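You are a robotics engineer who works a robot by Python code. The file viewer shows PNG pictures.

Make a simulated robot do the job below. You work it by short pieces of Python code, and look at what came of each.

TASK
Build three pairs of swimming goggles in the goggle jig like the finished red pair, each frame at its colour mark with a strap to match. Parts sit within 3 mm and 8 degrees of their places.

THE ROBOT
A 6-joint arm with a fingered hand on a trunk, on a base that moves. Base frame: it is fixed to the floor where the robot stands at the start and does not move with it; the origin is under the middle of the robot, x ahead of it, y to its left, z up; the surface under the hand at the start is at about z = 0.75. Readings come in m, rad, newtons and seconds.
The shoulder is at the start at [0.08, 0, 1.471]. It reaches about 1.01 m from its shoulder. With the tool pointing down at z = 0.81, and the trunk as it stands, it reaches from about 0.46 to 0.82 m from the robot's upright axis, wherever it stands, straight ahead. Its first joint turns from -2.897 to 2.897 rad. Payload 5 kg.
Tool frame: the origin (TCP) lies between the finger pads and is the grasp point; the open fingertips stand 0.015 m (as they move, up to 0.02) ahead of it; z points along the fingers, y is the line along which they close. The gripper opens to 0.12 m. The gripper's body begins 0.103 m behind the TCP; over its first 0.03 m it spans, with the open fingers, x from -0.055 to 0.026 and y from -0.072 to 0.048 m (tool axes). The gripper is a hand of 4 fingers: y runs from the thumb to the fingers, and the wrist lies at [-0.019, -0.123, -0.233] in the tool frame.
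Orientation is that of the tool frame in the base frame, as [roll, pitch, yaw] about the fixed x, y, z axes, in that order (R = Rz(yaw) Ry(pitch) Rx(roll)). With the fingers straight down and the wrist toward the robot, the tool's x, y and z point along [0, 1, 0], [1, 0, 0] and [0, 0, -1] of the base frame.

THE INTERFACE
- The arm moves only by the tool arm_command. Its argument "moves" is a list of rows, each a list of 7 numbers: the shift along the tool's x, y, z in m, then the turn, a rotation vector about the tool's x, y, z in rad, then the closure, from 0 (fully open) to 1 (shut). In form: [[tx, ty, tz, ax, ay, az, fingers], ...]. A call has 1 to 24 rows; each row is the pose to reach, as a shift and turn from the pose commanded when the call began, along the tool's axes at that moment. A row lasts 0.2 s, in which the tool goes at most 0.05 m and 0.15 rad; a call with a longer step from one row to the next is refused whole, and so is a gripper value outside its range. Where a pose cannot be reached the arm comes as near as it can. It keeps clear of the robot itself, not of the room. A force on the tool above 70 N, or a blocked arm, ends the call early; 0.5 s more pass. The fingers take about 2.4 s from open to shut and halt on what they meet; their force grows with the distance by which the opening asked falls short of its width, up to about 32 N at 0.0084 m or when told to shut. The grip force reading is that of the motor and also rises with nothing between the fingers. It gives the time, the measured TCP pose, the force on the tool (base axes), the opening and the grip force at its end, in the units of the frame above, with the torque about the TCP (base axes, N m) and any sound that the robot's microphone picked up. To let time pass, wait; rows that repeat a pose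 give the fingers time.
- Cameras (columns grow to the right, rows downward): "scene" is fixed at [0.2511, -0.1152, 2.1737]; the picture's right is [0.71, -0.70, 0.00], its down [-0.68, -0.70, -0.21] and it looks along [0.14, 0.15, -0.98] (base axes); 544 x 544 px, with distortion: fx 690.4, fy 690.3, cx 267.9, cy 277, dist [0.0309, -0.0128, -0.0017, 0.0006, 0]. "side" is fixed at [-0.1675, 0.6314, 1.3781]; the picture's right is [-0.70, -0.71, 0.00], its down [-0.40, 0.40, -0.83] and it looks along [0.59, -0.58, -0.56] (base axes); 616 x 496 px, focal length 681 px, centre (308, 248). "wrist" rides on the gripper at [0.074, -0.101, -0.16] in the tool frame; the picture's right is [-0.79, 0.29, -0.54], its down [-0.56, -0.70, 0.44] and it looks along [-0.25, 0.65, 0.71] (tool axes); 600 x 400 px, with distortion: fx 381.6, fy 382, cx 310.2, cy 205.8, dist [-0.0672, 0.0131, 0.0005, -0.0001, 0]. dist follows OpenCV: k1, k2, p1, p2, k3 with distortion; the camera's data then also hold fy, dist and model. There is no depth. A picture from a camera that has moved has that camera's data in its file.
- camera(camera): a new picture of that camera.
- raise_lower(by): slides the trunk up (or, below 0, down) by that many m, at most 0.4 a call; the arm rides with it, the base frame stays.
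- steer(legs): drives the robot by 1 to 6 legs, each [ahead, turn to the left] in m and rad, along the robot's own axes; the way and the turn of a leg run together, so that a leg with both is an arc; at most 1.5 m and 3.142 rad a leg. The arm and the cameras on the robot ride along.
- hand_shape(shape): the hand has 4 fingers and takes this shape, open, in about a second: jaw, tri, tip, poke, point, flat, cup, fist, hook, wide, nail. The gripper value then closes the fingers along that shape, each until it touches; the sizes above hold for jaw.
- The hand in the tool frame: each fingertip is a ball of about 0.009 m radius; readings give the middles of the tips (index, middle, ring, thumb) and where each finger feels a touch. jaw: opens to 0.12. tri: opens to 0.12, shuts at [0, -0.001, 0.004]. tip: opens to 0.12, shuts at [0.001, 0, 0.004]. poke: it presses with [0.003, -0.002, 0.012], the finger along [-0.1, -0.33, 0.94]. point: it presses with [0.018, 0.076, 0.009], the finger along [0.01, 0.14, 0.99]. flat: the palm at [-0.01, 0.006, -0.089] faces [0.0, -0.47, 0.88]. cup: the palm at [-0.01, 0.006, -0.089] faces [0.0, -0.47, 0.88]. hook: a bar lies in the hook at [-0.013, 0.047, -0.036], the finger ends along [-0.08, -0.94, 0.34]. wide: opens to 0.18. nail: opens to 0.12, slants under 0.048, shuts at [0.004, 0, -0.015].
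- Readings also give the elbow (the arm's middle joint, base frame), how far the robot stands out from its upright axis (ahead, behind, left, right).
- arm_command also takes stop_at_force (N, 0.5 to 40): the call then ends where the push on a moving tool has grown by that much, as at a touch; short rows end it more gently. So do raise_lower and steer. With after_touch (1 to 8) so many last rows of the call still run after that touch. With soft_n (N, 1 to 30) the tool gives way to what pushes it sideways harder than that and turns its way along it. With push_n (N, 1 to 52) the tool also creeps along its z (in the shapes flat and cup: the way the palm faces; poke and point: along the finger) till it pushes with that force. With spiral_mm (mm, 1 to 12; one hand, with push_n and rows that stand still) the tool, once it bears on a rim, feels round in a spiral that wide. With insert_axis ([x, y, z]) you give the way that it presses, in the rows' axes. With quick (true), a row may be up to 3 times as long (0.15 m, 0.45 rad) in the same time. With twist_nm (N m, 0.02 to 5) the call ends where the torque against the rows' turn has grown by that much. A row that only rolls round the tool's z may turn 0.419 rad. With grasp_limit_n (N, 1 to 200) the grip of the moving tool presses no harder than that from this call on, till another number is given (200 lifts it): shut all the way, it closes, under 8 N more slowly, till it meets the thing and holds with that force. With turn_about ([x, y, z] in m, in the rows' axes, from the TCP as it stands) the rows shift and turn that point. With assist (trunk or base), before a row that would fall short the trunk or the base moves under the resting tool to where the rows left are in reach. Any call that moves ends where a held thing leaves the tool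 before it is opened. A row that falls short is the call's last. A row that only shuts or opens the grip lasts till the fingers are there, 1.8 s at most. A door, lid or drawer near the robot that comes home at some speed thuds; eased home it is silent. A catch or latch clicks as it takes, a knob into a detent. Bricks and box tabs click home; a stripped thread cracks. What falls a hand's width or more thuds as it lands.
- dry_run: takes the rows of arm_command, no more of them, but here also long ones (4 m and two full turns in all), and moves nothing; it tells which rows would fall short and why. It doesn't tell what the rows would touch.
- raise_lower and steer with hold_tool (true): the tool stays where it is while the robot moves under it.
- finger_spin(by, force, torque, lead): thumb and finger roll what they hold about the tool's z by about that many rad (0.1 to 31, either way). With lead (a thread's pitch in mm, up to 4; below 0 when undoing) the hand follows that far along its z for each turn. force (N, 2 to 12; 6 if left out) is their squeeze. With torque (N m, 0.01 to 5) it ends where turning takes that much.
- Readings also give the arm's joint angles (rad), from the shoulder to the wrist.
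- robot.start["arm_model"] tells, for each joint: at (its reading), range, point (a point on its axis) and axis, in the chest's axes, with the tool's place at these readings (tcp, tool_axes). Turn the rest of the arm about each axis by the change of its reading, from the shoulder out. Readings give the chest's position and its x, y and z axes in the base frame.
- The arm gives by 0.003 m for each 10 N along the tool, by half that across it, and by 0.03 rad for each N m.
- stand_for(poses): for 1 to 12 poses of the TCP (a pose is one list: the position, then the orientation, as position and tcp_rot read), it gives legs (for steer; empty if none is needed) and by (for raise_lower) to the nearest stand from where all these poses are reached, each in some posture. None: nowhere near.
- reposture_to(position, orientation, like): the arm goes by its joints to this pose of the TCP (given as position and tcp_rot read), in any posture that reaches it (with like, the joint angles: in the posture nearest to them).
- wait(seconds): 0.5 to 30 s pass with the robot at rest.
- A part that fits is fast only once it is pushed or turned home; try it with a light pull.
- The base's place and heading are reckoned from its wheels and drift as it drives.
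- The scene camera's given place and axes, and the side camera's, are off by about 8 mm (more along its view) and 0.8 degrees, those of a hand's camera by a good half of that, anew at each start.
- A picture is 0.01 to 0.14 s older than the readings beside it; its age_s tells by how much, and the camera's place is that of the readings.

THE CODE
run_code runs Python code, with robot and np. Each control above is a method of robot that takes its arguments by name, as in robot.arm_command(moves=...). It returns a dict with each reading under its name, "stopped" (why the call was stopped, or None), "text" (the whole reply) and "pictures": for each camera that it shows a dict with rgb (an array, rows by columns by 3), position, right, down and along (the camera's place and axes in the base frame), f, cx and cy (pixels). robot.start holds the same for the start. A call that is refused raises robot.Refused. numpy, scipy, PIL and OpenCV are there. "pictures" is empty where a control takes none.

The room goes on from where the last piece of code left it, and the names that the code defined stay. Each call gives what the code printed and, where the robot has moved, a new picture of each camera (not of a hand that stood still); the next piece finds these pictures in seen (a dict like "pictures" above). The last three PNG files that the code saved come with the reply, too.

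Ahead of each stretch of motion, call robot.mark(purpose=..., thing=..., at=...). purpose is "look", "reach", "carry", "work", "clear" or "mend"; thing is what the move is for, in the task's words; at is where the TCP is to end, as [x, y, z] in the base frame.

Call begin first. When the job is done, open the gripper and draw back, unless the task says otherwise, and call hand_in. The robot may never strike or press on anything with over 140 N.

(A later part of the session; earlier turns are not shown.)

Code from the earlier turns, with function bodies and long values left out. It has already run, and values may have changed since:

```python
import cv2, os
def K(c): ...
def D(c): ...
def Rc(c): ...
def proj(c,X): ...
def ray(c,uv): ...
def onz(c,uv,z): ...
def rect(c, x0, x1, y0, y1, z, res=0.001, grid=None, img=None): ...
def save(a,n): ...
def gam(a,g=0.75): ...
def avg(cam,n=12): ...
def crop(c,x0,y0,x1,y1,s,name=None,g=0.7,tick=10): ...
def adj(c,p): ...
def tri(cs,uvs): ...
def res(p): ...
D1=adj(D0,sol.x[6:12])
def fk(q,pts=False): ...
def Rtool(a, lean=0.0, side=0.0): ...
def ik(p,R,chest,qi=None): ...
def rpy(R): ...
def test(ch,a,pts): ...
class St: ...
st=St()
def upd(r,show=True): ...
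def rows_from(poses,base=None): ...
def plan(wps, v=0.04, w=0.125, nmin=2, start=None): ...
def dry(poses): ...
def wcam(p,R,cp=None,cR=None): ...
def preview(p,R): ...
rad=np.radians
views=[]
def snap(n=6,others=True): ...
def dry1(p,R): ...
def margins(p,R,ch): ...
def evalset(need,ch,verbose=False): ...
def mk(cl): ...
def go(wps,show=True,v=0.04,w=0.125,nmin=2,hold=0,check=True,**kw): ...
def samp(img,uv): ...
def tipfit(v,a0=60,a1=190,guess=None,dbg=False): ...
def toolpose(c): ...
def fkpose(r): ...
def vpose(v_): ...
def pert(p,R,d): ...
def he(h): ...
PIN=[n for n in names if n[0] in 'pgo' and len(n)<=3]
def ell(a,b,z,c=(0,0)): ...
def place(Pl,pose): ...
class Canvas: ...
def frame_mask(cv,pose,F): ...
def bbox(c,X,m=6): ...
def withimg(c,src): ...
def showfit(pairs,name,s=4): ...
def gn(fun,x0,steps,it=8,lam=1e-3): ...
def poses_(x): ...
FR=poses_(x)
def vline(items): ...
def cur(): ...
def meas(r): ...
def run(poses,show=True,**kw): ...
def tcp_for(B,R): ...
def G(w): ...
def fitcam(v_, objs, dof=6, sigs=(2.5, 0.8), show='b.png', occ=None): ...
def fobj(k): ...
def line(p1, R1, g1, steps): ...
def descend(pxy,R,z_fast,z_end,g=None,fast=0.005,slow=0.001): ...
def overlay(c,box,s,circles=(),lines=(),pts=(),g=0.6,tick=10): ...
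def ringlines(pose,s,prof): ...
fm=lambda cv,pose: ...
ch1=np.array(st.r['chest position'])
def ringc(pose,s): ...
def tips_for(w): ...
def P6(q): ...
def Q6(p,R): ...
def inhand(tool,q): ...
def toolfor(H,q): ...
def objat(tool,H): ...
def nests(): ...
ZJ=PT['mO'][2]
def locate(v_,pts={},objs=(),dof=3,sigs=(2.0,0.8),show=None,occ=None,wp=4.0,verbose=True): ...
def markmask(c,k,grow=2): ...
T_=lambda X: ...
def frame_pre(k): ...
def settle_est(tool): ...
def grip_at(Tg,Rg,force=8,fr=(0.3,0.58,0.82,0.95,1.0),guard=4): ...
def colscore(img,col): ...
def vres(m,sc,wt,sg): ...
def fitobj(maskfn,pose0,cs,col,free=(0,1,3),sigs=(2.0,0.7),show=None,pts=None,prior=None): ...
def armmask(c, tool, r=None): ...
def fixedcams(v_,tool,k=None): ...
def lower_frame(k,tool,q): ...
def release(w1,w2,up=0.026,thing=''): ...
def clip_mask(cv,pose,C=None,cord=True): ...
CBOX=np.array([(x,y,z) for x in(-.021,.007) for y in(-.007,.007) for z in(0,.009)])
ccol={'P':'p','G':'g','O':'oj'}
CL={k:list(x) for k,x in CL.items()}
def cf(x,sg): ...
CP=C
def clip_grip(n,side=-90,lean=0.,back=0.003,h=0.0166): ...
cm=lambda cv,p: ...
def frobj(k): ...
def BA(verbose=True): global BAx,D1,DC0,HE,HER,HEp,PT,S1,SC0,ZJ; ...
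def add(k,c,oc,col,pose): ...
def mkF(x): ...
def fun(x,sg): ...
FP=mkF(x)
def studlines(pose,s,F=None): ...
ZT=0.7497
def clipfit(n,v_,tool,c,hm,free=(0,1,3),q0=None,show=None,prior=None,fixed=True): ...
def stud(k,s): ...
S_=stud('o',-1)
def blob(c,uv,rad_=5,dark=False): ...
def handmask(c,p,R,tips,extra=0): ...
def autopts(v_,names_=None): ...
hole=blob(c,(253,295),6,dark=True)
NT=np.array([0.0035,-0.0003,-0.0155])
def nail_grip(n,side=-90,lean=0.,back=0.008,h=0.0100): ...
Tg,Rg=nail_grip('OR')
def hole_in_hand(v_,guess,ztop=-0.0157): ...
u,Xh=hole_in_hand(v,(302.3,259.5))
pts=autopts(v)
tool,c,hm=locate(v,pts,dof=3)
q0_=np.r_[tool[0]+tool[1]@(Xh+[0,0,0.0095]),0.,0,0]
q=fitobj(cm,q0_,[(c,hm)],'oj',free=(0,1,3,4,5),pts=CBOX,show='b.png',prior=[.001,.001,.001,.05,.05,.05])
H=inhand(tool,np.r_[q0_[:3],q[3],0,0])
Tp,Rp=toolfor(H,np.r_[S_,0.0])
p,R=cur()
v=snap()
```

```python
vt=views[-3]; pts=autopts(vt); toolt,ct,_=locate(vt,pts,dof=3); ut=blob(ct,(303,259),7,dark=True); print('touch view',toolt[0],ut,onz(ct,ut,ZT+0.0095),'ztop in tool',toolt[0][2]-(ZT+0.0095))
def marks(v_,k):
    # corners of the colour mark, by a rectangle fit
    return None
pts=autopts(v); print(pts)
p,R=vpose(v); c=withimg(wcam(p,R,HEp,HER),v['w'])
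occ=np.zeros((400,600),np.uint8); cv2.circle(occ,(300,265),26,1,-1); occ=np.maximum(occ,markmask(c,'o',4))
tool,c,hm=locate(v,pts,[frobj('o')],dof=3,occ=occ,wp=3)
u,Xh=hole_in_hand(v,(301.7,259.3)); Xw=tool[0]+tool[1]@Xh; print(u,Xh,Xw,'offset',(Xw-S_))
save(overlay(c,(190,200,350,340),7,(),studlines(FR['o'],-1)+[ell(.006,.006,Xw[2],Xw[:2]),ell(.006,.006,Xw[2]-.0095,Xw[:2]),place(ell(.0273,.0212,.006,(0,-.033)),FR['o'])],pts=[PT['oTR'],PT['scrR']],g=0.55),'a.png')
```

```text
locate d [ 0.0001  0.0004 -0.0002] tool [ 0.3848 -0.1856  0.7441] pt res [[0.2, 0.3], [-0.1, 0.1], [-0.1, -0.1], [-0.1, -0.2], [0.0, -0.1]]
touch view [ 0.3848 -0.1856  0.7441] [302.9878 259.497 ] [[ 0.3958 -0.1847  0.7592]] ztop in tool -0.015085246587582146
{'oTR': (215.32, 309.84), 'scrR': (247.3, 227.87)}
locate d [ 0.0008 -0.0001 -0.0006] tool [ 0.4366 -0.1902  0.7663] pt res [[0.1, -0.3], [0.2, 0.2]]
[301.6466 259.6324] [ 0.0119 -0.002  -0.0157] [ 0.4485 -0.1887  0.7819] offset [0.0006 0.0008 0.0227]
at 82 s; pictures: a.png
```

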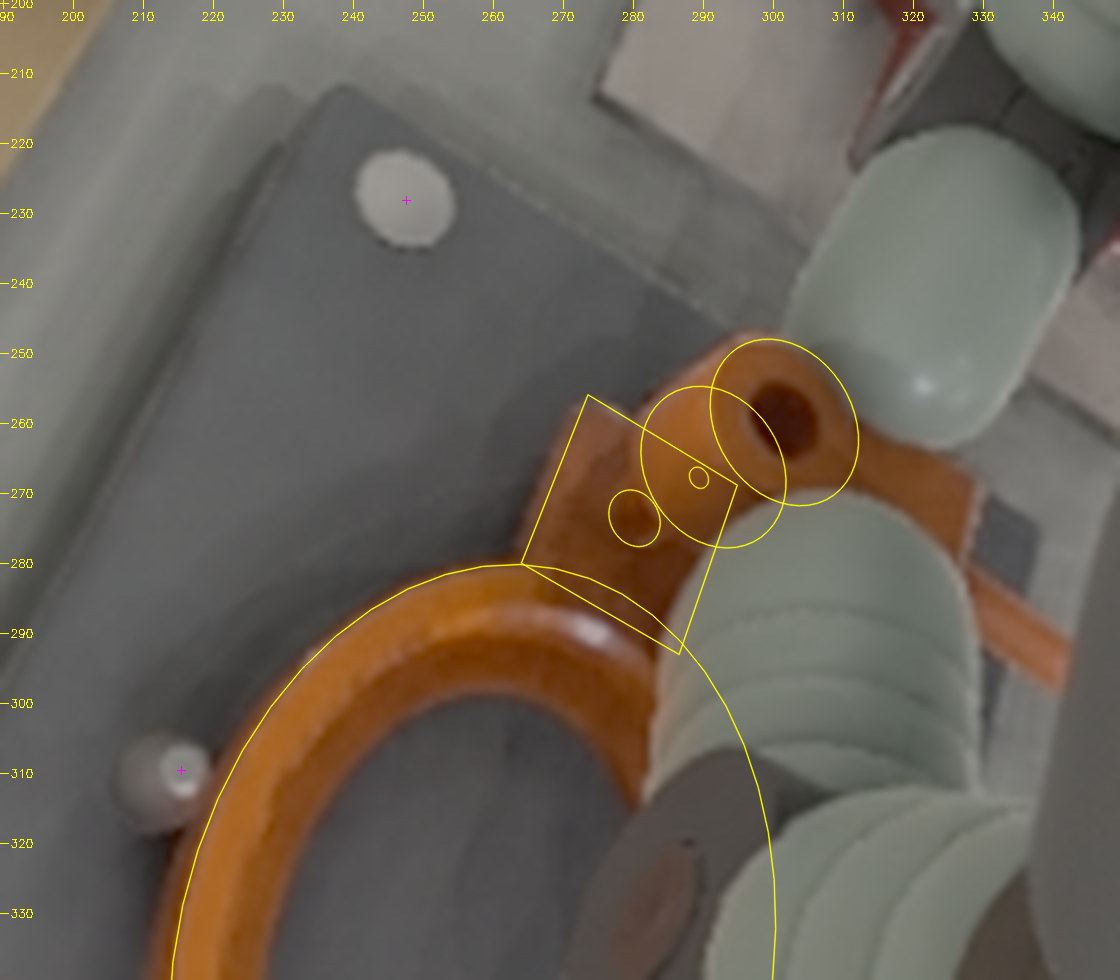

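```python
st.est=(tool[0].copy(),st.est[1]); p,R=cur()
tgt=p[:2]+[-0.0005,-0.0007]
r=run(descend(tgt,R,p[2]-0.002,0.7515,fast=0.002,slow=0.0011),stop_at_force=5); print(r['text'])
v=snap()
save(np.hstack([crop(v['w'],240,200,360,330,7,g=0.55),np.pad(crop(v['d'],365,170,435,240,10),((0,210),(0,0),(0,0)))]),'a.png')
```

```text
t 84.7 pos [ 0.4352 -0.1905  0.7579] rot [-179.74    0.11   -2.01] F [-0.5, 0.0, 0.4] T [0.01, -0.06, 0.01] w 0.0071 ff 7.9 stopped stopped in row 11: the force on the tool changed by as much as was asked; the commanded pose now lies on the row's line, as far along as the tool got
    fingertips: [[0.0064, 0.0109, -0.015], [-0.011, -0.0026, -0.069], [-0.0333, -0.0049, -0.0781], [0.0043, -0.0166, -0.0168]]
    touch: [[0.0046, 0.0037, -0.0137], -, -, [0.004, -0.0094, -0.0153]]
    joints allow a turn about the tool's z of: [1.396, -3.491]
    stopped in row 11: the force on the tool changed by as much as was asked; the commanded pose now lies on the row's line, as far along as the tool got
   target [ 0.4361 -0.1909  0.7515] meas [ 0.4352 -0.1907  0.7578] rot err deg [ 0.14  0.04 -0.03]
t: 84.7
position: [0.4352, -0.1905, 0.7579]
tcp_rot: [-3.137, 0.002, -0.035]
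contact_force: [-0.5, 0.0, 0.4]
torque: [0.01, -0.06, 0.01]
gripper_width: 0.0071
finger_force: 7.9
shape: nail
fingertips: [[0.0064, 0.0109, -0.015], [-0.011, -0.0026, -0.069], [-0.0333, -0.0049, -0.0781], [0.0043, -0.0166, -0.0168]]
touch: [[0.0046, 0.0037, -0.0137], -, -, [0.004, -0.0094, -0.0153]]
joint angles: [0.152, 0.192, 0.0, 1.339, -0.641, -1.471, 1.501]
elbow: [0.0858, -0.0203, 1.0458]
joints allow a turn about the tool's z of: [1.396, -3.491]
trunk travel left (down, up): [-0.715, 0.125]
robot x, y, heading: [-0.104, 0.0012, 0.003]
stands out: [0.638, 0.296, 0.338, 0.338]
chest position: [-0.1068, -0.0002, 1.4355]
chest axes: [[1.0, 0.0012, 0.0002], [-0.0012, 1.0, -0.0001], [-0.0002, 0.0001, 1.0]]
stopped in row 11: the force on the tool changed by as much as was asked; the commanded pose now lies on the row's line, as far along as the tool got
at 85 s; pictures: scene, wrist, side, a.png
```

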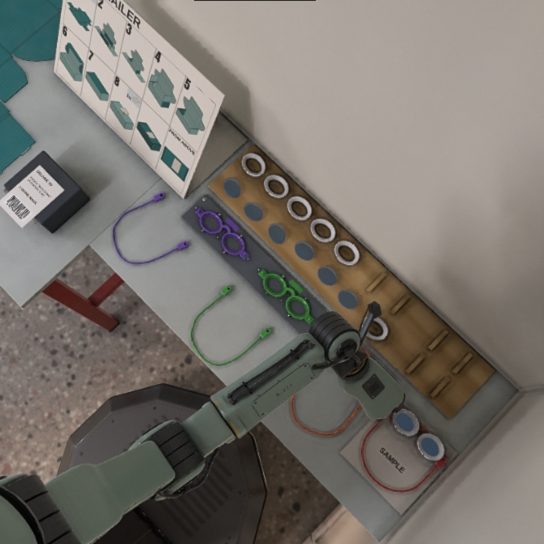

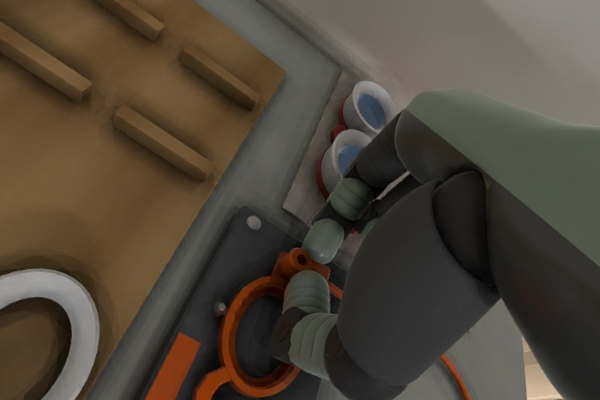

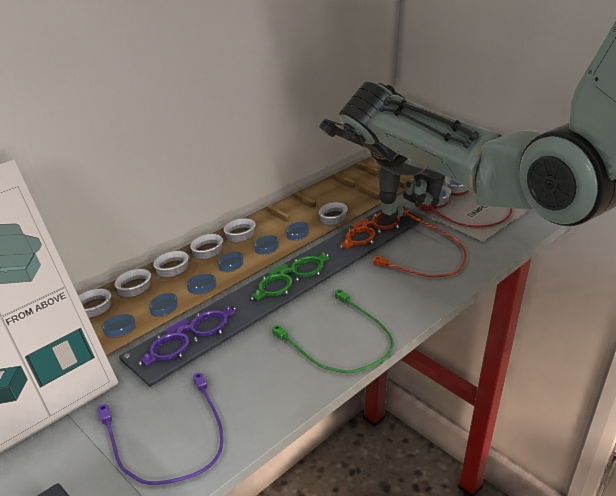

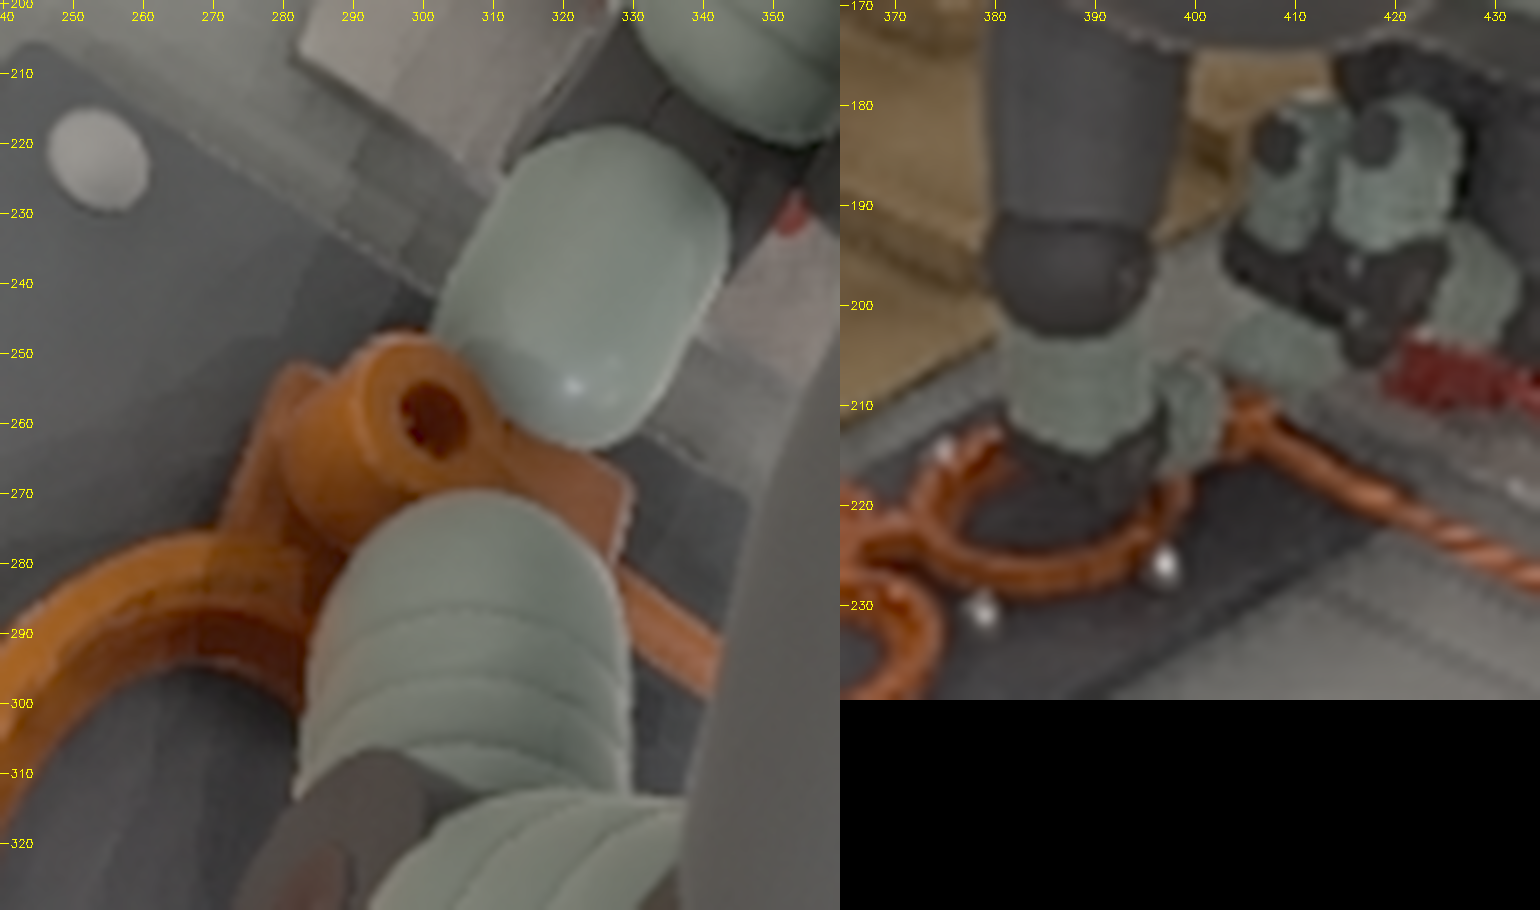

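```python
p,R=cur()
robot.mark(purpose='work',thing='orange strap',at=list(p-[0,0,0.004]))
r=run([(p,R,1.0)]*7,push_n=10); print(r['text'])
v=snap()
save(np.hstack([crop(v['w'],240,200,360,330,7,g=0.55),np.pad(crop(v['d'],365,170,435,240,10),((0,210),(0,0),(0,0)))]),'a.png')
```

```text
t 86.2 pos [ 0.4373 -0.1914  0.7569] rot [-179.74   -0.17   -2.12] F [-2.7, 2.0, 9.4] T [0.07, -0.07, -0.06] w 0.0079 ff 7.8 stopped None
    mean force: [-2.1, 1.18, 8.48]
    fingertips: [[0.0064, 0.0109, -0.015], [-0.011, -0.0026, -0.069], [-0.0333, -0.0049, -0.0781], [0.0043, -0.0166, -0.0168]]
    touch: [[0.0046, 0.005, -0.0113], -, -, [0.0029, -0.0104, -0.0104]]
    joints allow a turn about the tool's z of: [1.222, -3.491]
   target [ 0.4352 -0.1907  0.7578] meas [ 0.4364 -0.1915  0.7569] rot err deg [-0.01 -0.22 -0.1 ]
t: 86.2
position: [0.4373, -0.1914, 0.7569]
tcp_rot: [-3.137, -0.003, -0.037]
contact_force: [-2.7, 2.0, 9.4]
mean force: [-2.1, 1.18, 8.48]
torque: [0.07, -0.07, -0.06]
gripper_width: 0.0079
finger_force: 7.8
shape: nail
fingertips: [[0.0064, 0.0109, -0.015], [-0.011, -0.0026, -0.069], [-0.0333, -0.0049, -0.0781], [0.0043, -0.0166, -0.0168]]
touch: [[0.0046, 0.005, -0.0113], -, -, [0.0029, -0.0104, -0.0104]]
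joint angles: [0.154, 0.192, 0.0, 1.335, -0.641, -1.466, 1.504]
elbow: [0.0861, -0.018, 1.0447]
joints allow a turn about the tool's z of: [1.222, -3.491]
trunk travel left (down, up): [-0.715, 0.125]
robot x, y, heading: [-0.104, 0.0012, 0.003]
stands out: [0.638, 0.296, 0.338, 0.338]
chest position: [-0.1073, 0.0005, 1.4352]
chest axes: [[1.0, 0.0012, 0.0009], [-0.0012, 1.0, -0.0004], [-0.0009, 0.0004, 1.0]]
at 86 s; pictures: scene, wrist, side, a.png
```

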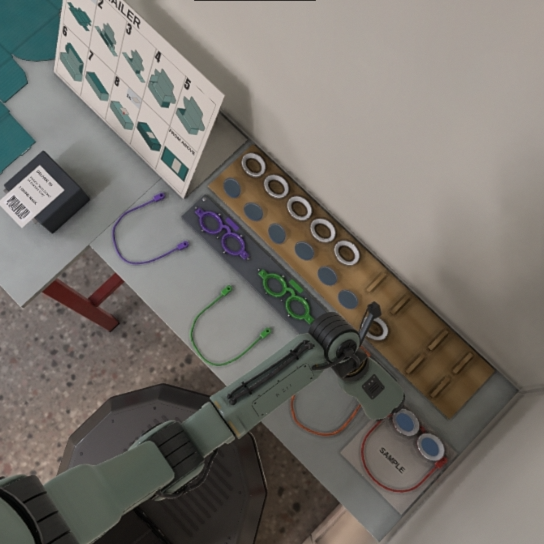

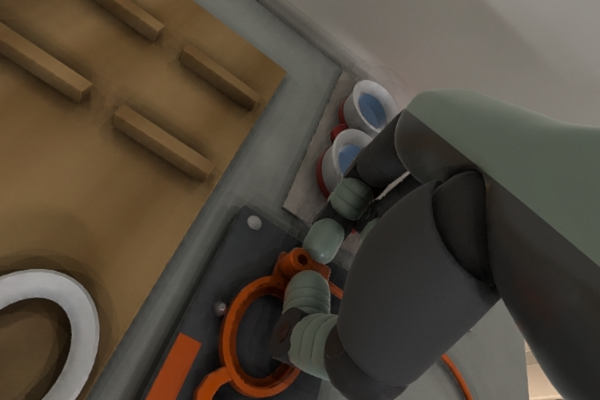

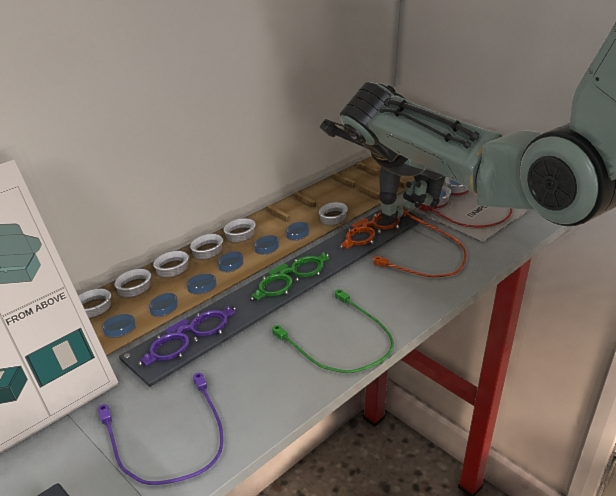

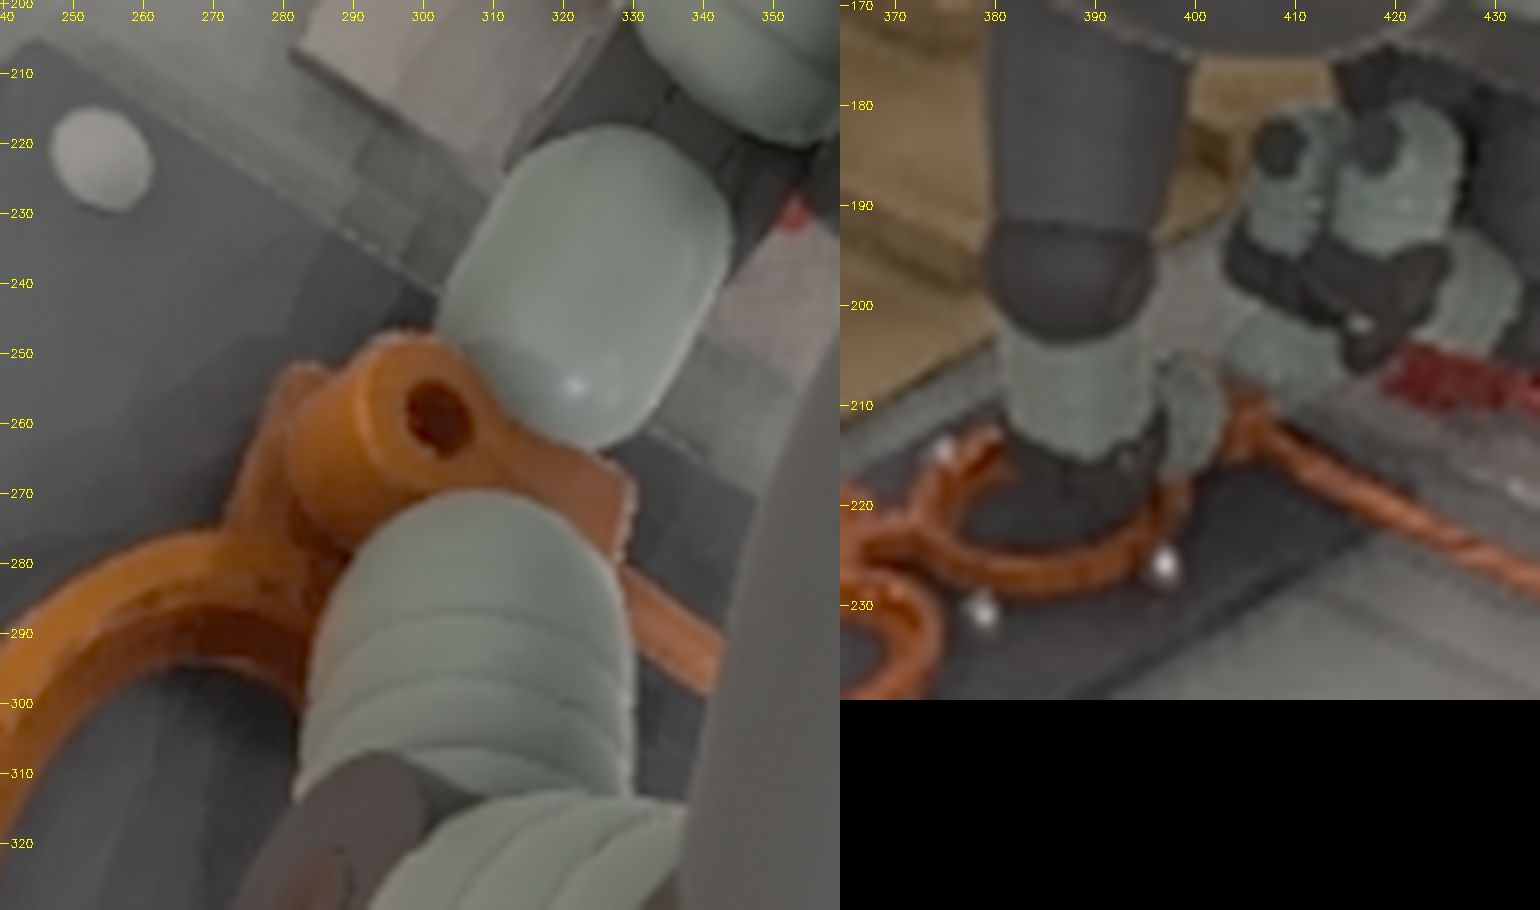

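```python
p,R=cur()
robot.mark(purpose='clear',thing='orange strap',at=list(p+[0,0,0.014]))
r=run([(p+[0,0,0.003],R,1.0),(p+[0,0,0.0035],R,G(0.014)),(p+[0,0,0.0035],R,G(0.019)),(p+[0,0,0.009],R,G(0.019)),(p+[0,0,0.016],R,G(0.019))])
v=snap()
pts=autopts(v); tool,c,hm=locate(v,pts,dof=3)
def seatlines(S): return [ell(.006,.006,S[2]+.0095,S[:2]),ell(.0025,.0025,S[2]+.0095,S[:2]),ell(.006,.006,S[2],S[:2])]
save(np.hstack([overlay(c,(240,210,350,320),7,(),seatlines(S_),g=0.55),overlay(withimg(D1,v['d']),(375,185,430,240),14,(),seatlines(S_))]),'a.png')
```

```text
t 88.5 pos [ 0.4375 -0.1919  0.7673] rot [-179.85    0.11   -2.01] F [0.3, -0.2, -0.3] T [-0.02, -0.04, 0.02] w 0.02 ff 0.0 stopped None
    fingertips: [[0.0049, 0.0194, -0.0153], [-0.0107, -0.0048, -0.06], [-0.033, -0.0086, -0.0675], [0.0026, -0.0203, -0.0166]]
    joints allow a turn about the tool's z of: [1.571, -3.665]
   target [ 0.4364 -0.1915  0.7729] meas [ 0.4369 -0.1918  0.767 ] rot err deg [-0.04  0.25  0.  ]
locate d [-0.0003 -0.0004  0.    ] tool [ 0.4363 -0.1921  0.7668] pt res [[-0.1, -0.1], [0.2, 0.2]]
at 88 s; pictures: scene, wrist, side, a.png
```

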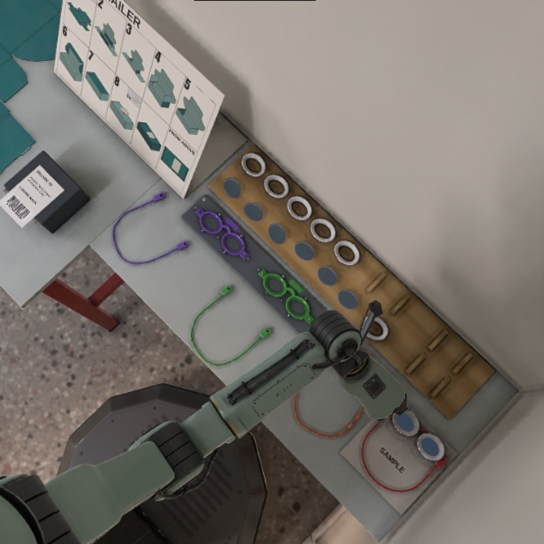

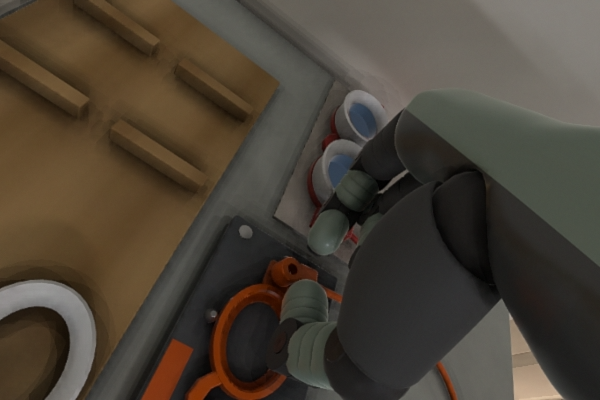

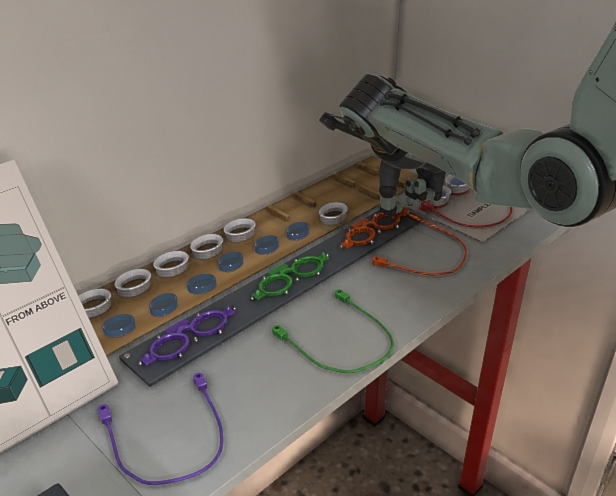

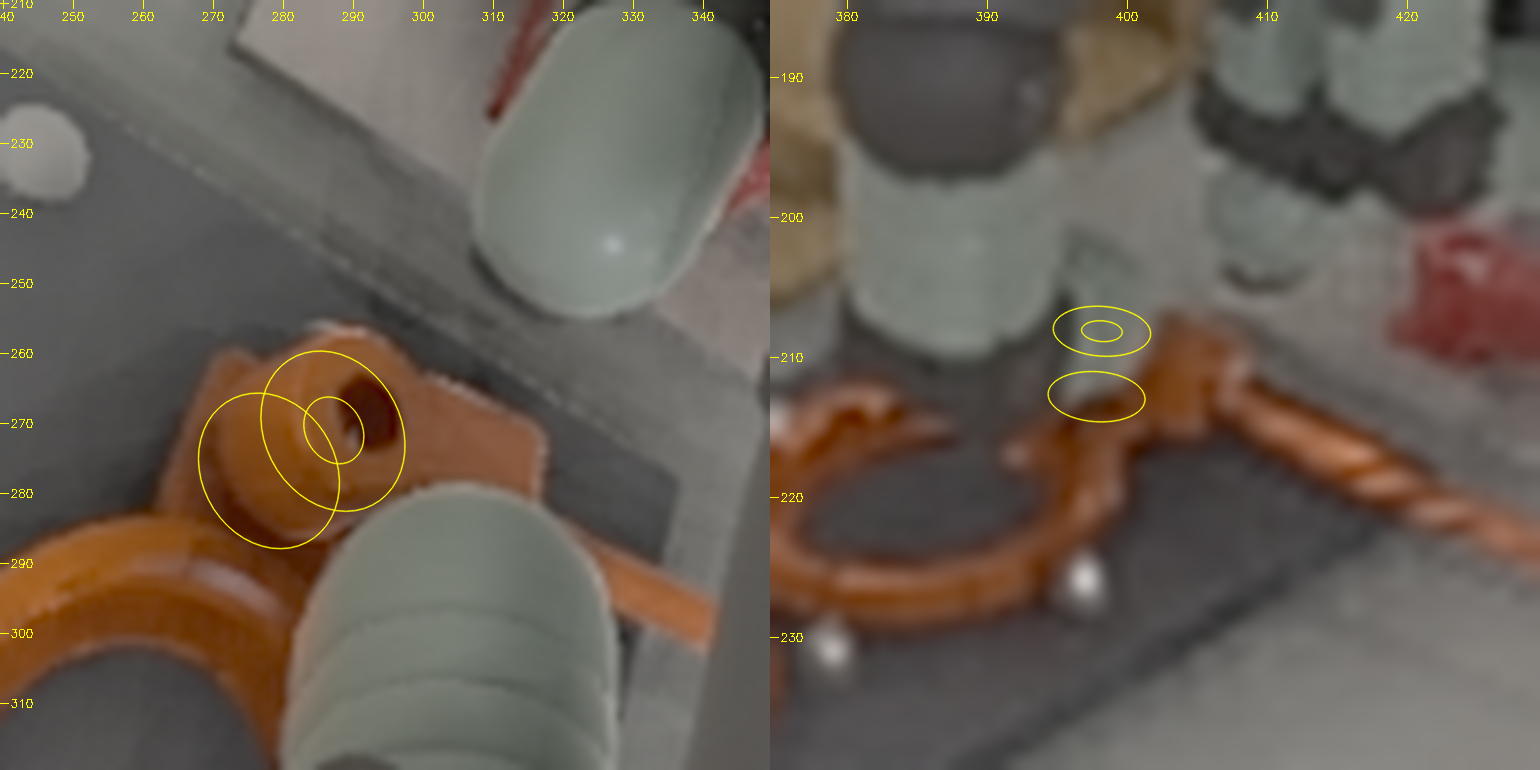

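```python
st.est=(tool[0].copy(),st.est[1]); p,R=cur()
PRESS=np.array([0.0055,0.0055,-0.0060])
def press_pose(X,R): return np.array(X)-R@PRESS
Tq=press_pose(S_+[0,0,0.0095],R); print(Tq)
robot.mark(purpose='work',thing='orange strap',at=list(Tq))
r=run([(p+[0.001,0.001,0.004],R,G(0.016)),(np.r_[(p[:2]+Tq[:2])/2,p[2]+0.005],R,G(0.008)),(np.r_[Tq[:2],p[2]+0.004],R,1.0),(np.r_[Tq[:2],Tq[2]+0.006],R,1.0)])
p,R=cur()
r=run([(p,R,1.0)]*10,push_n=15); print(r['text'])
v=snap()
pts=autopts(v); tool,c,hm=locate(v,pts,dof=3)
save(np.hstack([overlay(c,(260,200,370,310),7,(),seatlines(S_),g=0.55),overlay(withimg(D1,v['d']),(375,185,430,240),14,(),seatlines(S_))]),'a.png')
```

```text
[ 0.4426 -0.1838  0.7628]
t 89.8 pos [ 0.4435 -0.1838  0.7698] rot [-179.85    0.23   -2.01] F [0.4, -0.7, -0.8] T [0.0, -0.02, 0.0] w 0.0001 ff 1.5 stopped None
    fingertips: [[0.0062, 0.0066, -0.0139], [-0.0108, -0.0047, -0.0553], [-0.0331, -0.0083, -0.0649], [0.0032, -0.0095, -0.016]]
    joints allow a turn about the tool's z of: [1.396, -3.665]
   target [ 0.4426 -0.1838  0.7688] meas [ 0.4425 -0.1833  0.7698] rot err deg [-0.03  0.02  0.03]
t 91.9 pos [ 0.4429 -0.1845  0.7649] rot [179.85  -0.46  -2.23] F [-3.5, -1.7, 14.6] T [-0.19, -0.17, -0.04] w 0.0001 ff 8.0 stopped None
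    mean force: [-2.6, -1.08, 12.35]
    fingertips: [[0.0059, 0.0048, -0.0161], [-0.0106, -0.0026, -0.0683], [-0.033, -0.005, -0.0781], [0.0034, -0.0087, -0.0172]]
    touch: [[0.0075, 0.0054, -0.0101], -, -, -]
    joints allow a turn about the tool's z of: [1.222, -3.491]
    heard: snap
   target [ 0.4426 -0.1836  0.7692] meas [ 0.4427 -0.1839  0.7644] rot err deg [-0.35 -0.61 -0.17]
t: 91.9
position: [0.4429, -0.1845, 0.7649]
tcp_rot: [3.139, -0.008, -0.039]
contact_force: [-3.5, -1.7, 14.6]
mean force: [-2.6, -1.08, 12.35]
torque: [-0.19, -0.17, -0.04]
gripper_width: 0.0001
finger_force: 8.0
shape: nail
fingertips: [[0.0059, 0.0048, -0.0161], [-0.0106, -0.0026, -0.0683], [-0.033, -0.005, -0.0781], [0.0034, -0.0087, -0.0172]]
touch: [[0.0075, 0.0054, -0.0101], -, -, -]
joint angles: [0.133, 0.202, 0.0, 1.34, -0.648, -1.487, 1.518]
elbow: [0.0919, -0.0148, 1.0429]
joints allow a turn about the tool's z of: [1.222, -3.491]
trunk travel left (down, up): [-0.715, 0.125]
robot x, y, heading: [-0.104, 0.0012, 0.003]
stands out: [0.644, 0.296, 0.338, 0.338]
chest position: [-0.1089, -0.0001, 1.435]
chest axes: [[1.0, 0.0011, 0.0015], [-0.0011, 1.0, -0.0002], [-0.0015, 0.0002, 1.0]]
heard: snap
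locate d [ 0.     -0.0013 -0.0001] tool [ 0.4427 -0.185   0.7642] pt res [[0.4, -0.2], [-0.4, 0.1]]
at 92 s; pictures: scene, wrist, side, a.png
```

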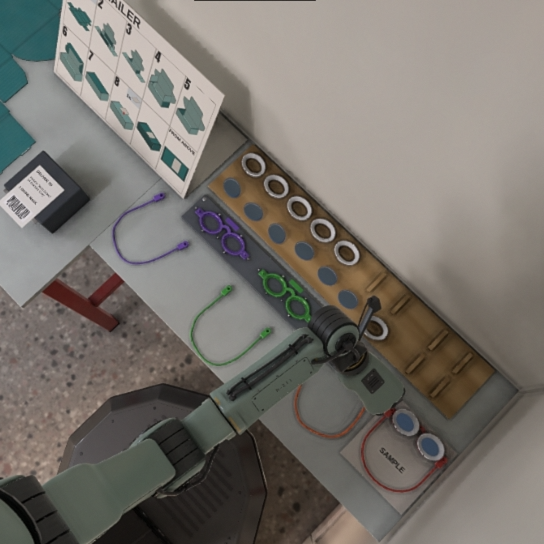

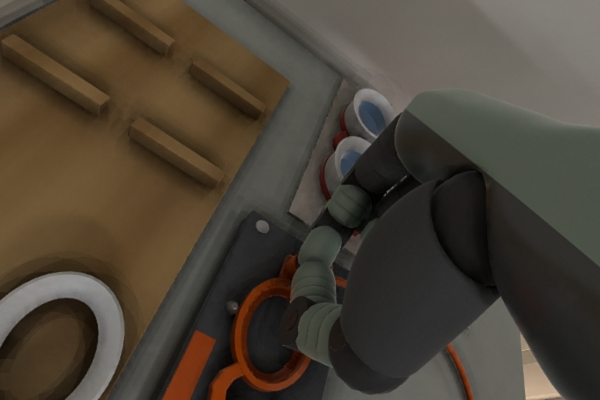

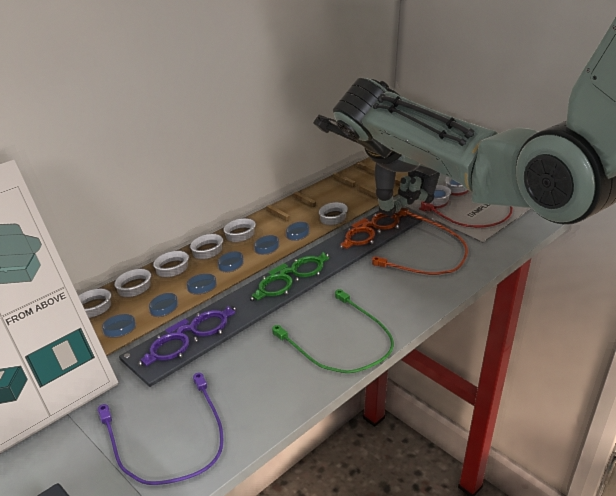

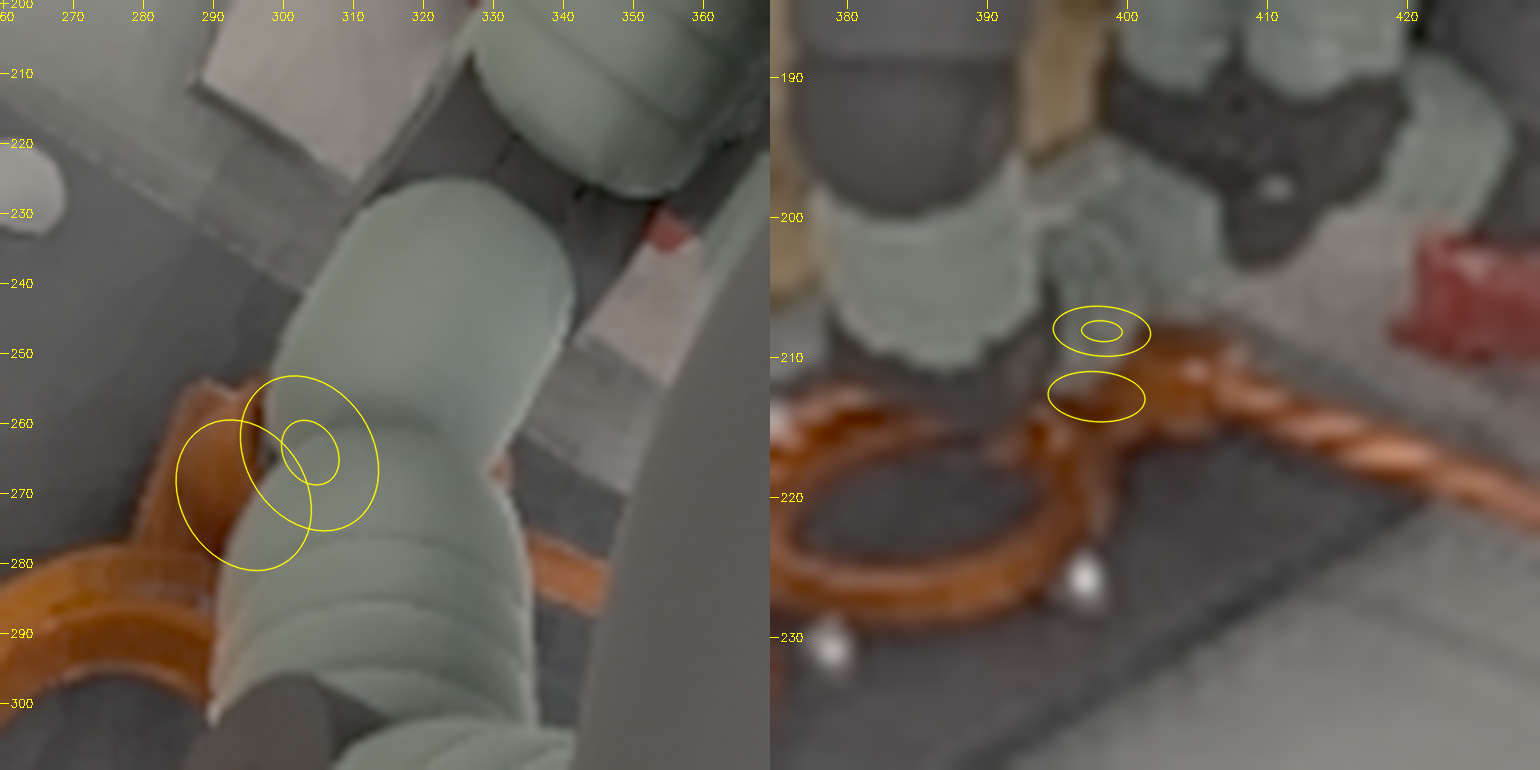

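```python
p,R=cur(); R=Rtool(rad(-92))
robot.mark(purpose='clear',thing='orange strap',at=list(p+[-0.01,0.02,0.025]))
st.est=(p-[0,0,0.009],Rp)
r=run([(p+[0,0,-0.003],R,1.0),(p+[0,0,0.006],R,G(0.004)),(p+[-0.004,0.008,0.018],R,G(0.014)),(p+[-0.010,0.022,0.026],R,G(0.024))])
v=snap()
pts=autopts(v); tool,c,hm=locate(v,pts,dof=3)
save(overlay(c,(200,170,360,320),7,(),seatlines(S_),g=0.55),'a.png')
save(np.hstack([crop(v['d'],360,180,490,290,6),crop(v['s'],270,340,400,450,6)]),'b.png')
```

```text
t 93.2 pos [ 0.4318 -0.1607  0.7936] rot [-179.85    0.11   -1.95] F [0.6, 1.5, -0.2] T [-0.01, 0.0, 0.0] w 0.0221 ff 0.1 stopped None
    fingertips: [[0.004, 0.0197, -0.0153], [-0.012, -0.0054, -0.0558], [-0.033, -0.0078, -0.0655], [0.0032, -0.0203, -0.0162]]
    joints allow a turn about the tool's z of: [1.571, -4.189]
   target [ 0.4327 -0.1619  0.7904] meas [ 0.4317 -0.1607  0.7935] rot err deg [0.16 0.05 0.01]
locate d [ 0.0012  0.0002 -0.0001] tool [ 0.433  -0.1608  0.7926] pt res [[0.0, -0.1], [-0.3, 0.1], [0.2, -0.1]]
at 93 s; pictures: scene, wrist, side, a.png, b.png
```

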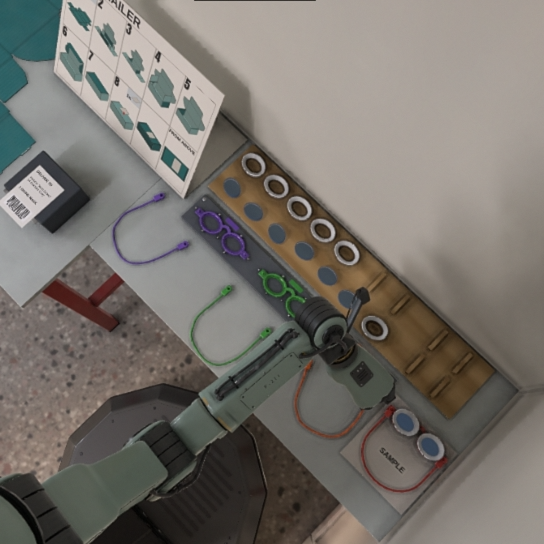

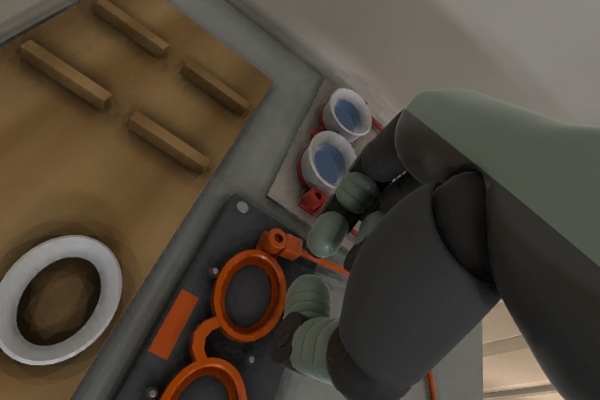

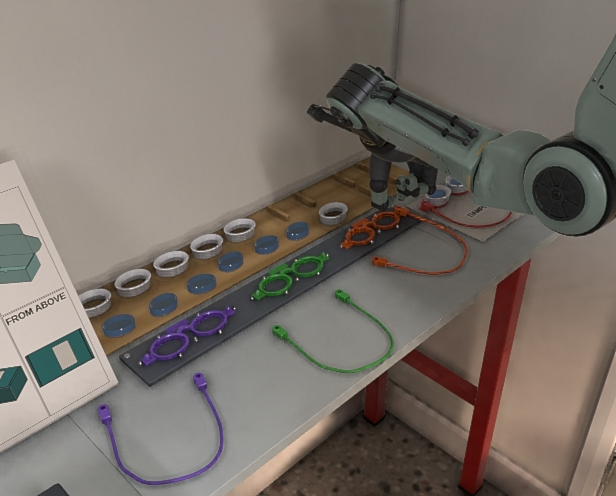

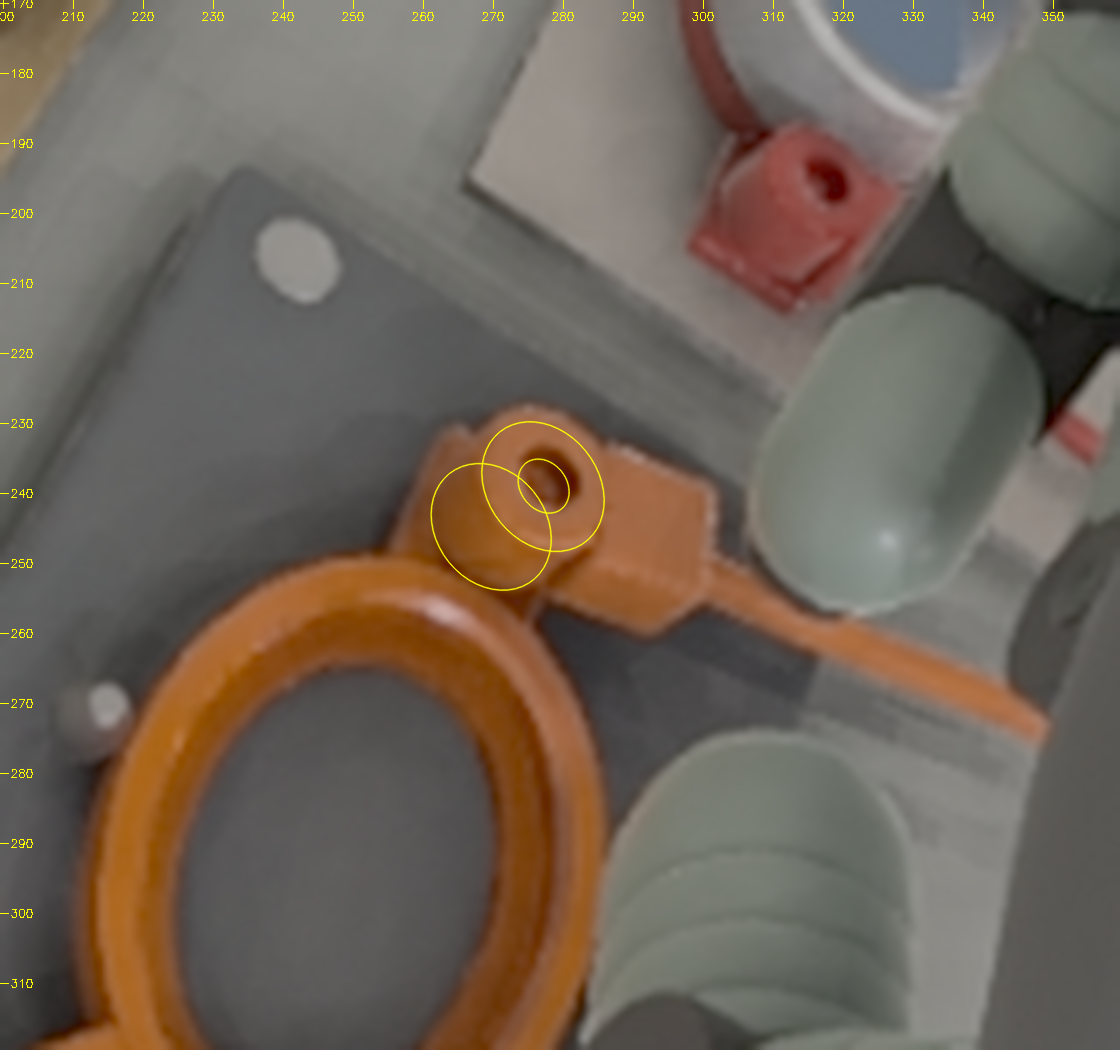

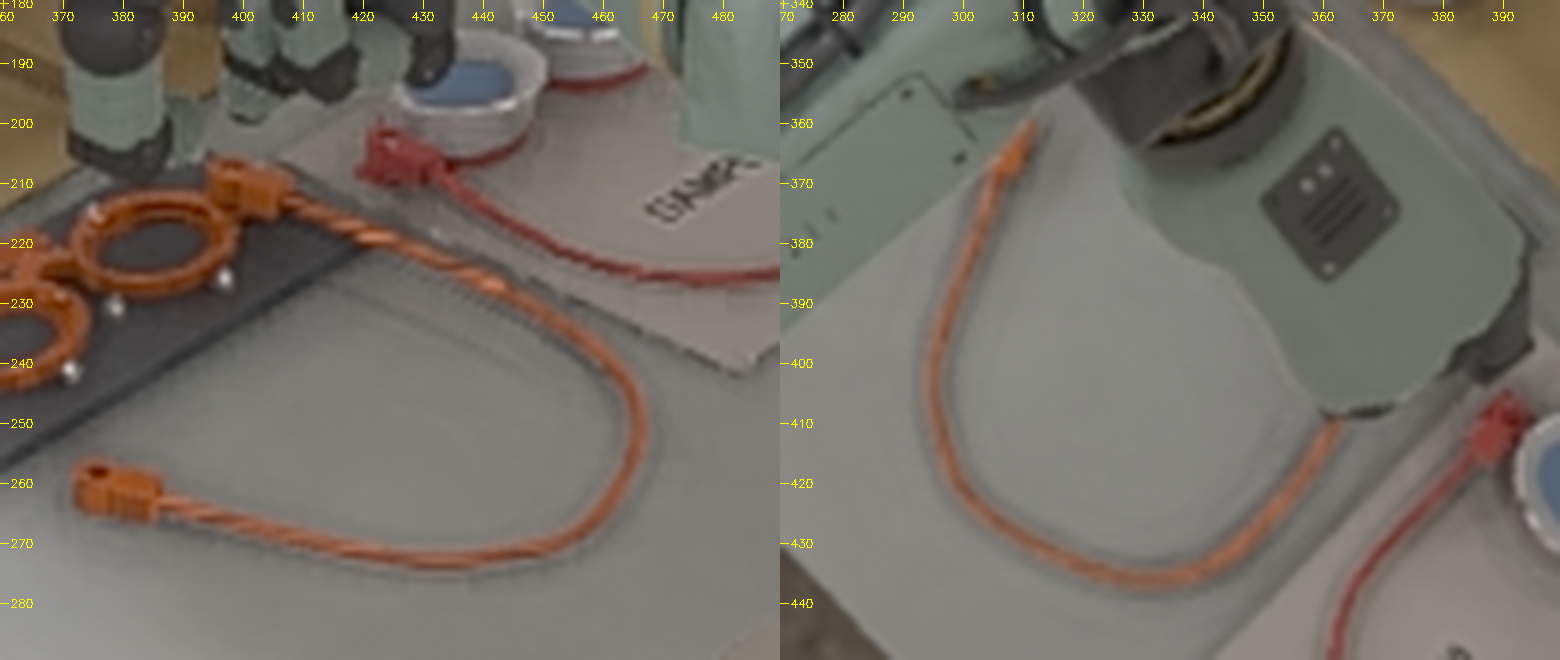

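```python
def occ_frame(c,k):
    b=np.array([0,0,c['rgb'].shape[1],c['rgb'].shape[0]]); cv=Canvas(c,b); return (cv.down(frame_mask(cv,list(np.r_[FR[k][:2],ZJ,FR[k][3]]),FP))>0.05).astype(np.uint8)
def clip_on_frame(k,s,cs,yaw0=0.,show=None,free=(0,1,3)):
    pose=list(np.r_[FR[k][:2],ZJ,FR[k][3]])
    cache={}
    def mf(cv,p_):
        if id(cv) not in cache: cache[id(cv)]=frame_mask(cv,pose,FP)
        return np.maximum(cache[id(cv)],clip_mask(cv,p_,CP))
    return fitobj(mf,np.r_[stud(k,s),yaw0],cs,{'o':'oj'}.get(k,k),free=free,pts=np.r_[CBOX,[[-.03,0,0]]],show=show,prior=[.002,.002,.002,.5,.1,.1])
q=clip_on_frame('o',-1,[(c,hm)],0.2,'a.png'); print(q[:3]-S_,np.degrees(q[3]))
X=onz(D1,(375.8,258),ZT+.0095)[0]; CL['OL']=[X[0],X[1],ZT,rad(25)]
q=fitobj(cm,CL['OL'],[(withimg(D1,v['d']),None)],'oj',pts=CBOX,show='b.png',prior=[.005,.005,.005,1,1,1]); print(q,np.degrees(q[3])); CL['OL']=list(q[:4])
Tg,Rg=nail_grip('OL'); print(Tg,margins(Tg,Rg,ch1))
```

```text
[-0.0002 -0.0013  0.    ] 9.879725116565288
[ 0.3851 -0.0589  0.7497  0.4238  0.      0.    ] 24.283222051178093
[ 0.3748 -0.0639  0.7442] (np.float64(9.963317456327485e-12), array([-0.1212, -0.1038,  0.    ,  1.6416, -0.6275, -1.3639,  1.3461]))
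at 93 s; pictures: a.png, b.png
```

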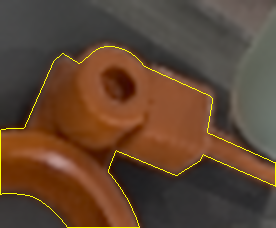

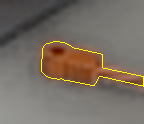

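```python
settle_est(tool)
def to_clip(n,side=-90,lean=0.,via=(),thing=None,zpre=0.024):
    Tg,Rg=nail_grip(n,side,lean)
    robot.mark(purpose='reach',thing=thing,at=list(Tg))
    go(list(via)+[(Tg+[0,0,zpre],Rg,G(0.024))],v=0.035)
    v=snap(); pts=autopts(v); print(pts)
    tool,c,hm=locate(v,pts,dof=3)
    q=fitobj(cm,np.r_[CL[n][:2],ZT,CL[n][3]],[(c,hm)],ccol[n[0]],pts=CBOX,show='b.png',prior=[.005,.005,.005,.3,1,1]); print('clip',q[:2],np.degrees(q[3]),'moved',q[:2]-CL[n][:2]); CL[n]=list(q[:4])
    settle_est(tool); return v
Tg,Rg=nail_grip('OL'); p,R=cur()
v=to_clip('OL',via=[(np.r_[0.35*p[:2]+0.65*Tg[:2],0.785],Rtool(rad(-72)),None)],thing='orange strap')
```

```text
t 95.0 pos [ 0.3748 -0.0643  0.7692] rot [-179.68    0.17   24.24] F [-0.6, 0.2, 0.1] T [0.0, -0.04, -0.01] w 0.0245 ff 0.1 stopped None
    fingertips: [[0.0033, 0.021, -0.0145], [-0.012, -0.0054, -0.0558], [-0.033, -0.0078, -0.0655], [0.0026, -0.0221, -0.0166]]
    joints allow a turn about the tool's z of: [1.047, -3.316]
   target [ 0.3748 -0.0639  0.7682] meas [ 0.3741 -0.0645  0.7692] rot err deg [ 0.24  0.29 -0.08]
{'gBR': (54.6, 322.75), 'gR': (128.34, 215.85), 'oL': (186.78, 189.01), 'oTL': (225.86, 126.72), 'oTR': (294.6, 103.63), 'oBL': (274.93, 194.26), 'oN': (297.7, 160.32), 'oBR': (336.93, 158.8)}
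locate d [ 0.0002 -0.0004 -0.0006] tool [ 0.3742 -0.0648  0.7684] pt res [[0.4, -0.0], [0.2, 0.7], [-0.5, 0.5], [-0.2, -0.0], [0.5, -0.9], [-0.2, -0.3], [0.1, -0.2], [-0.4, -0.3]]
clip [ 0.3859 -0.0588] 24.306470457546553 moved [0.0007 0.0001]
at 95 s; pictures: scene, wrist, side, b.png
```

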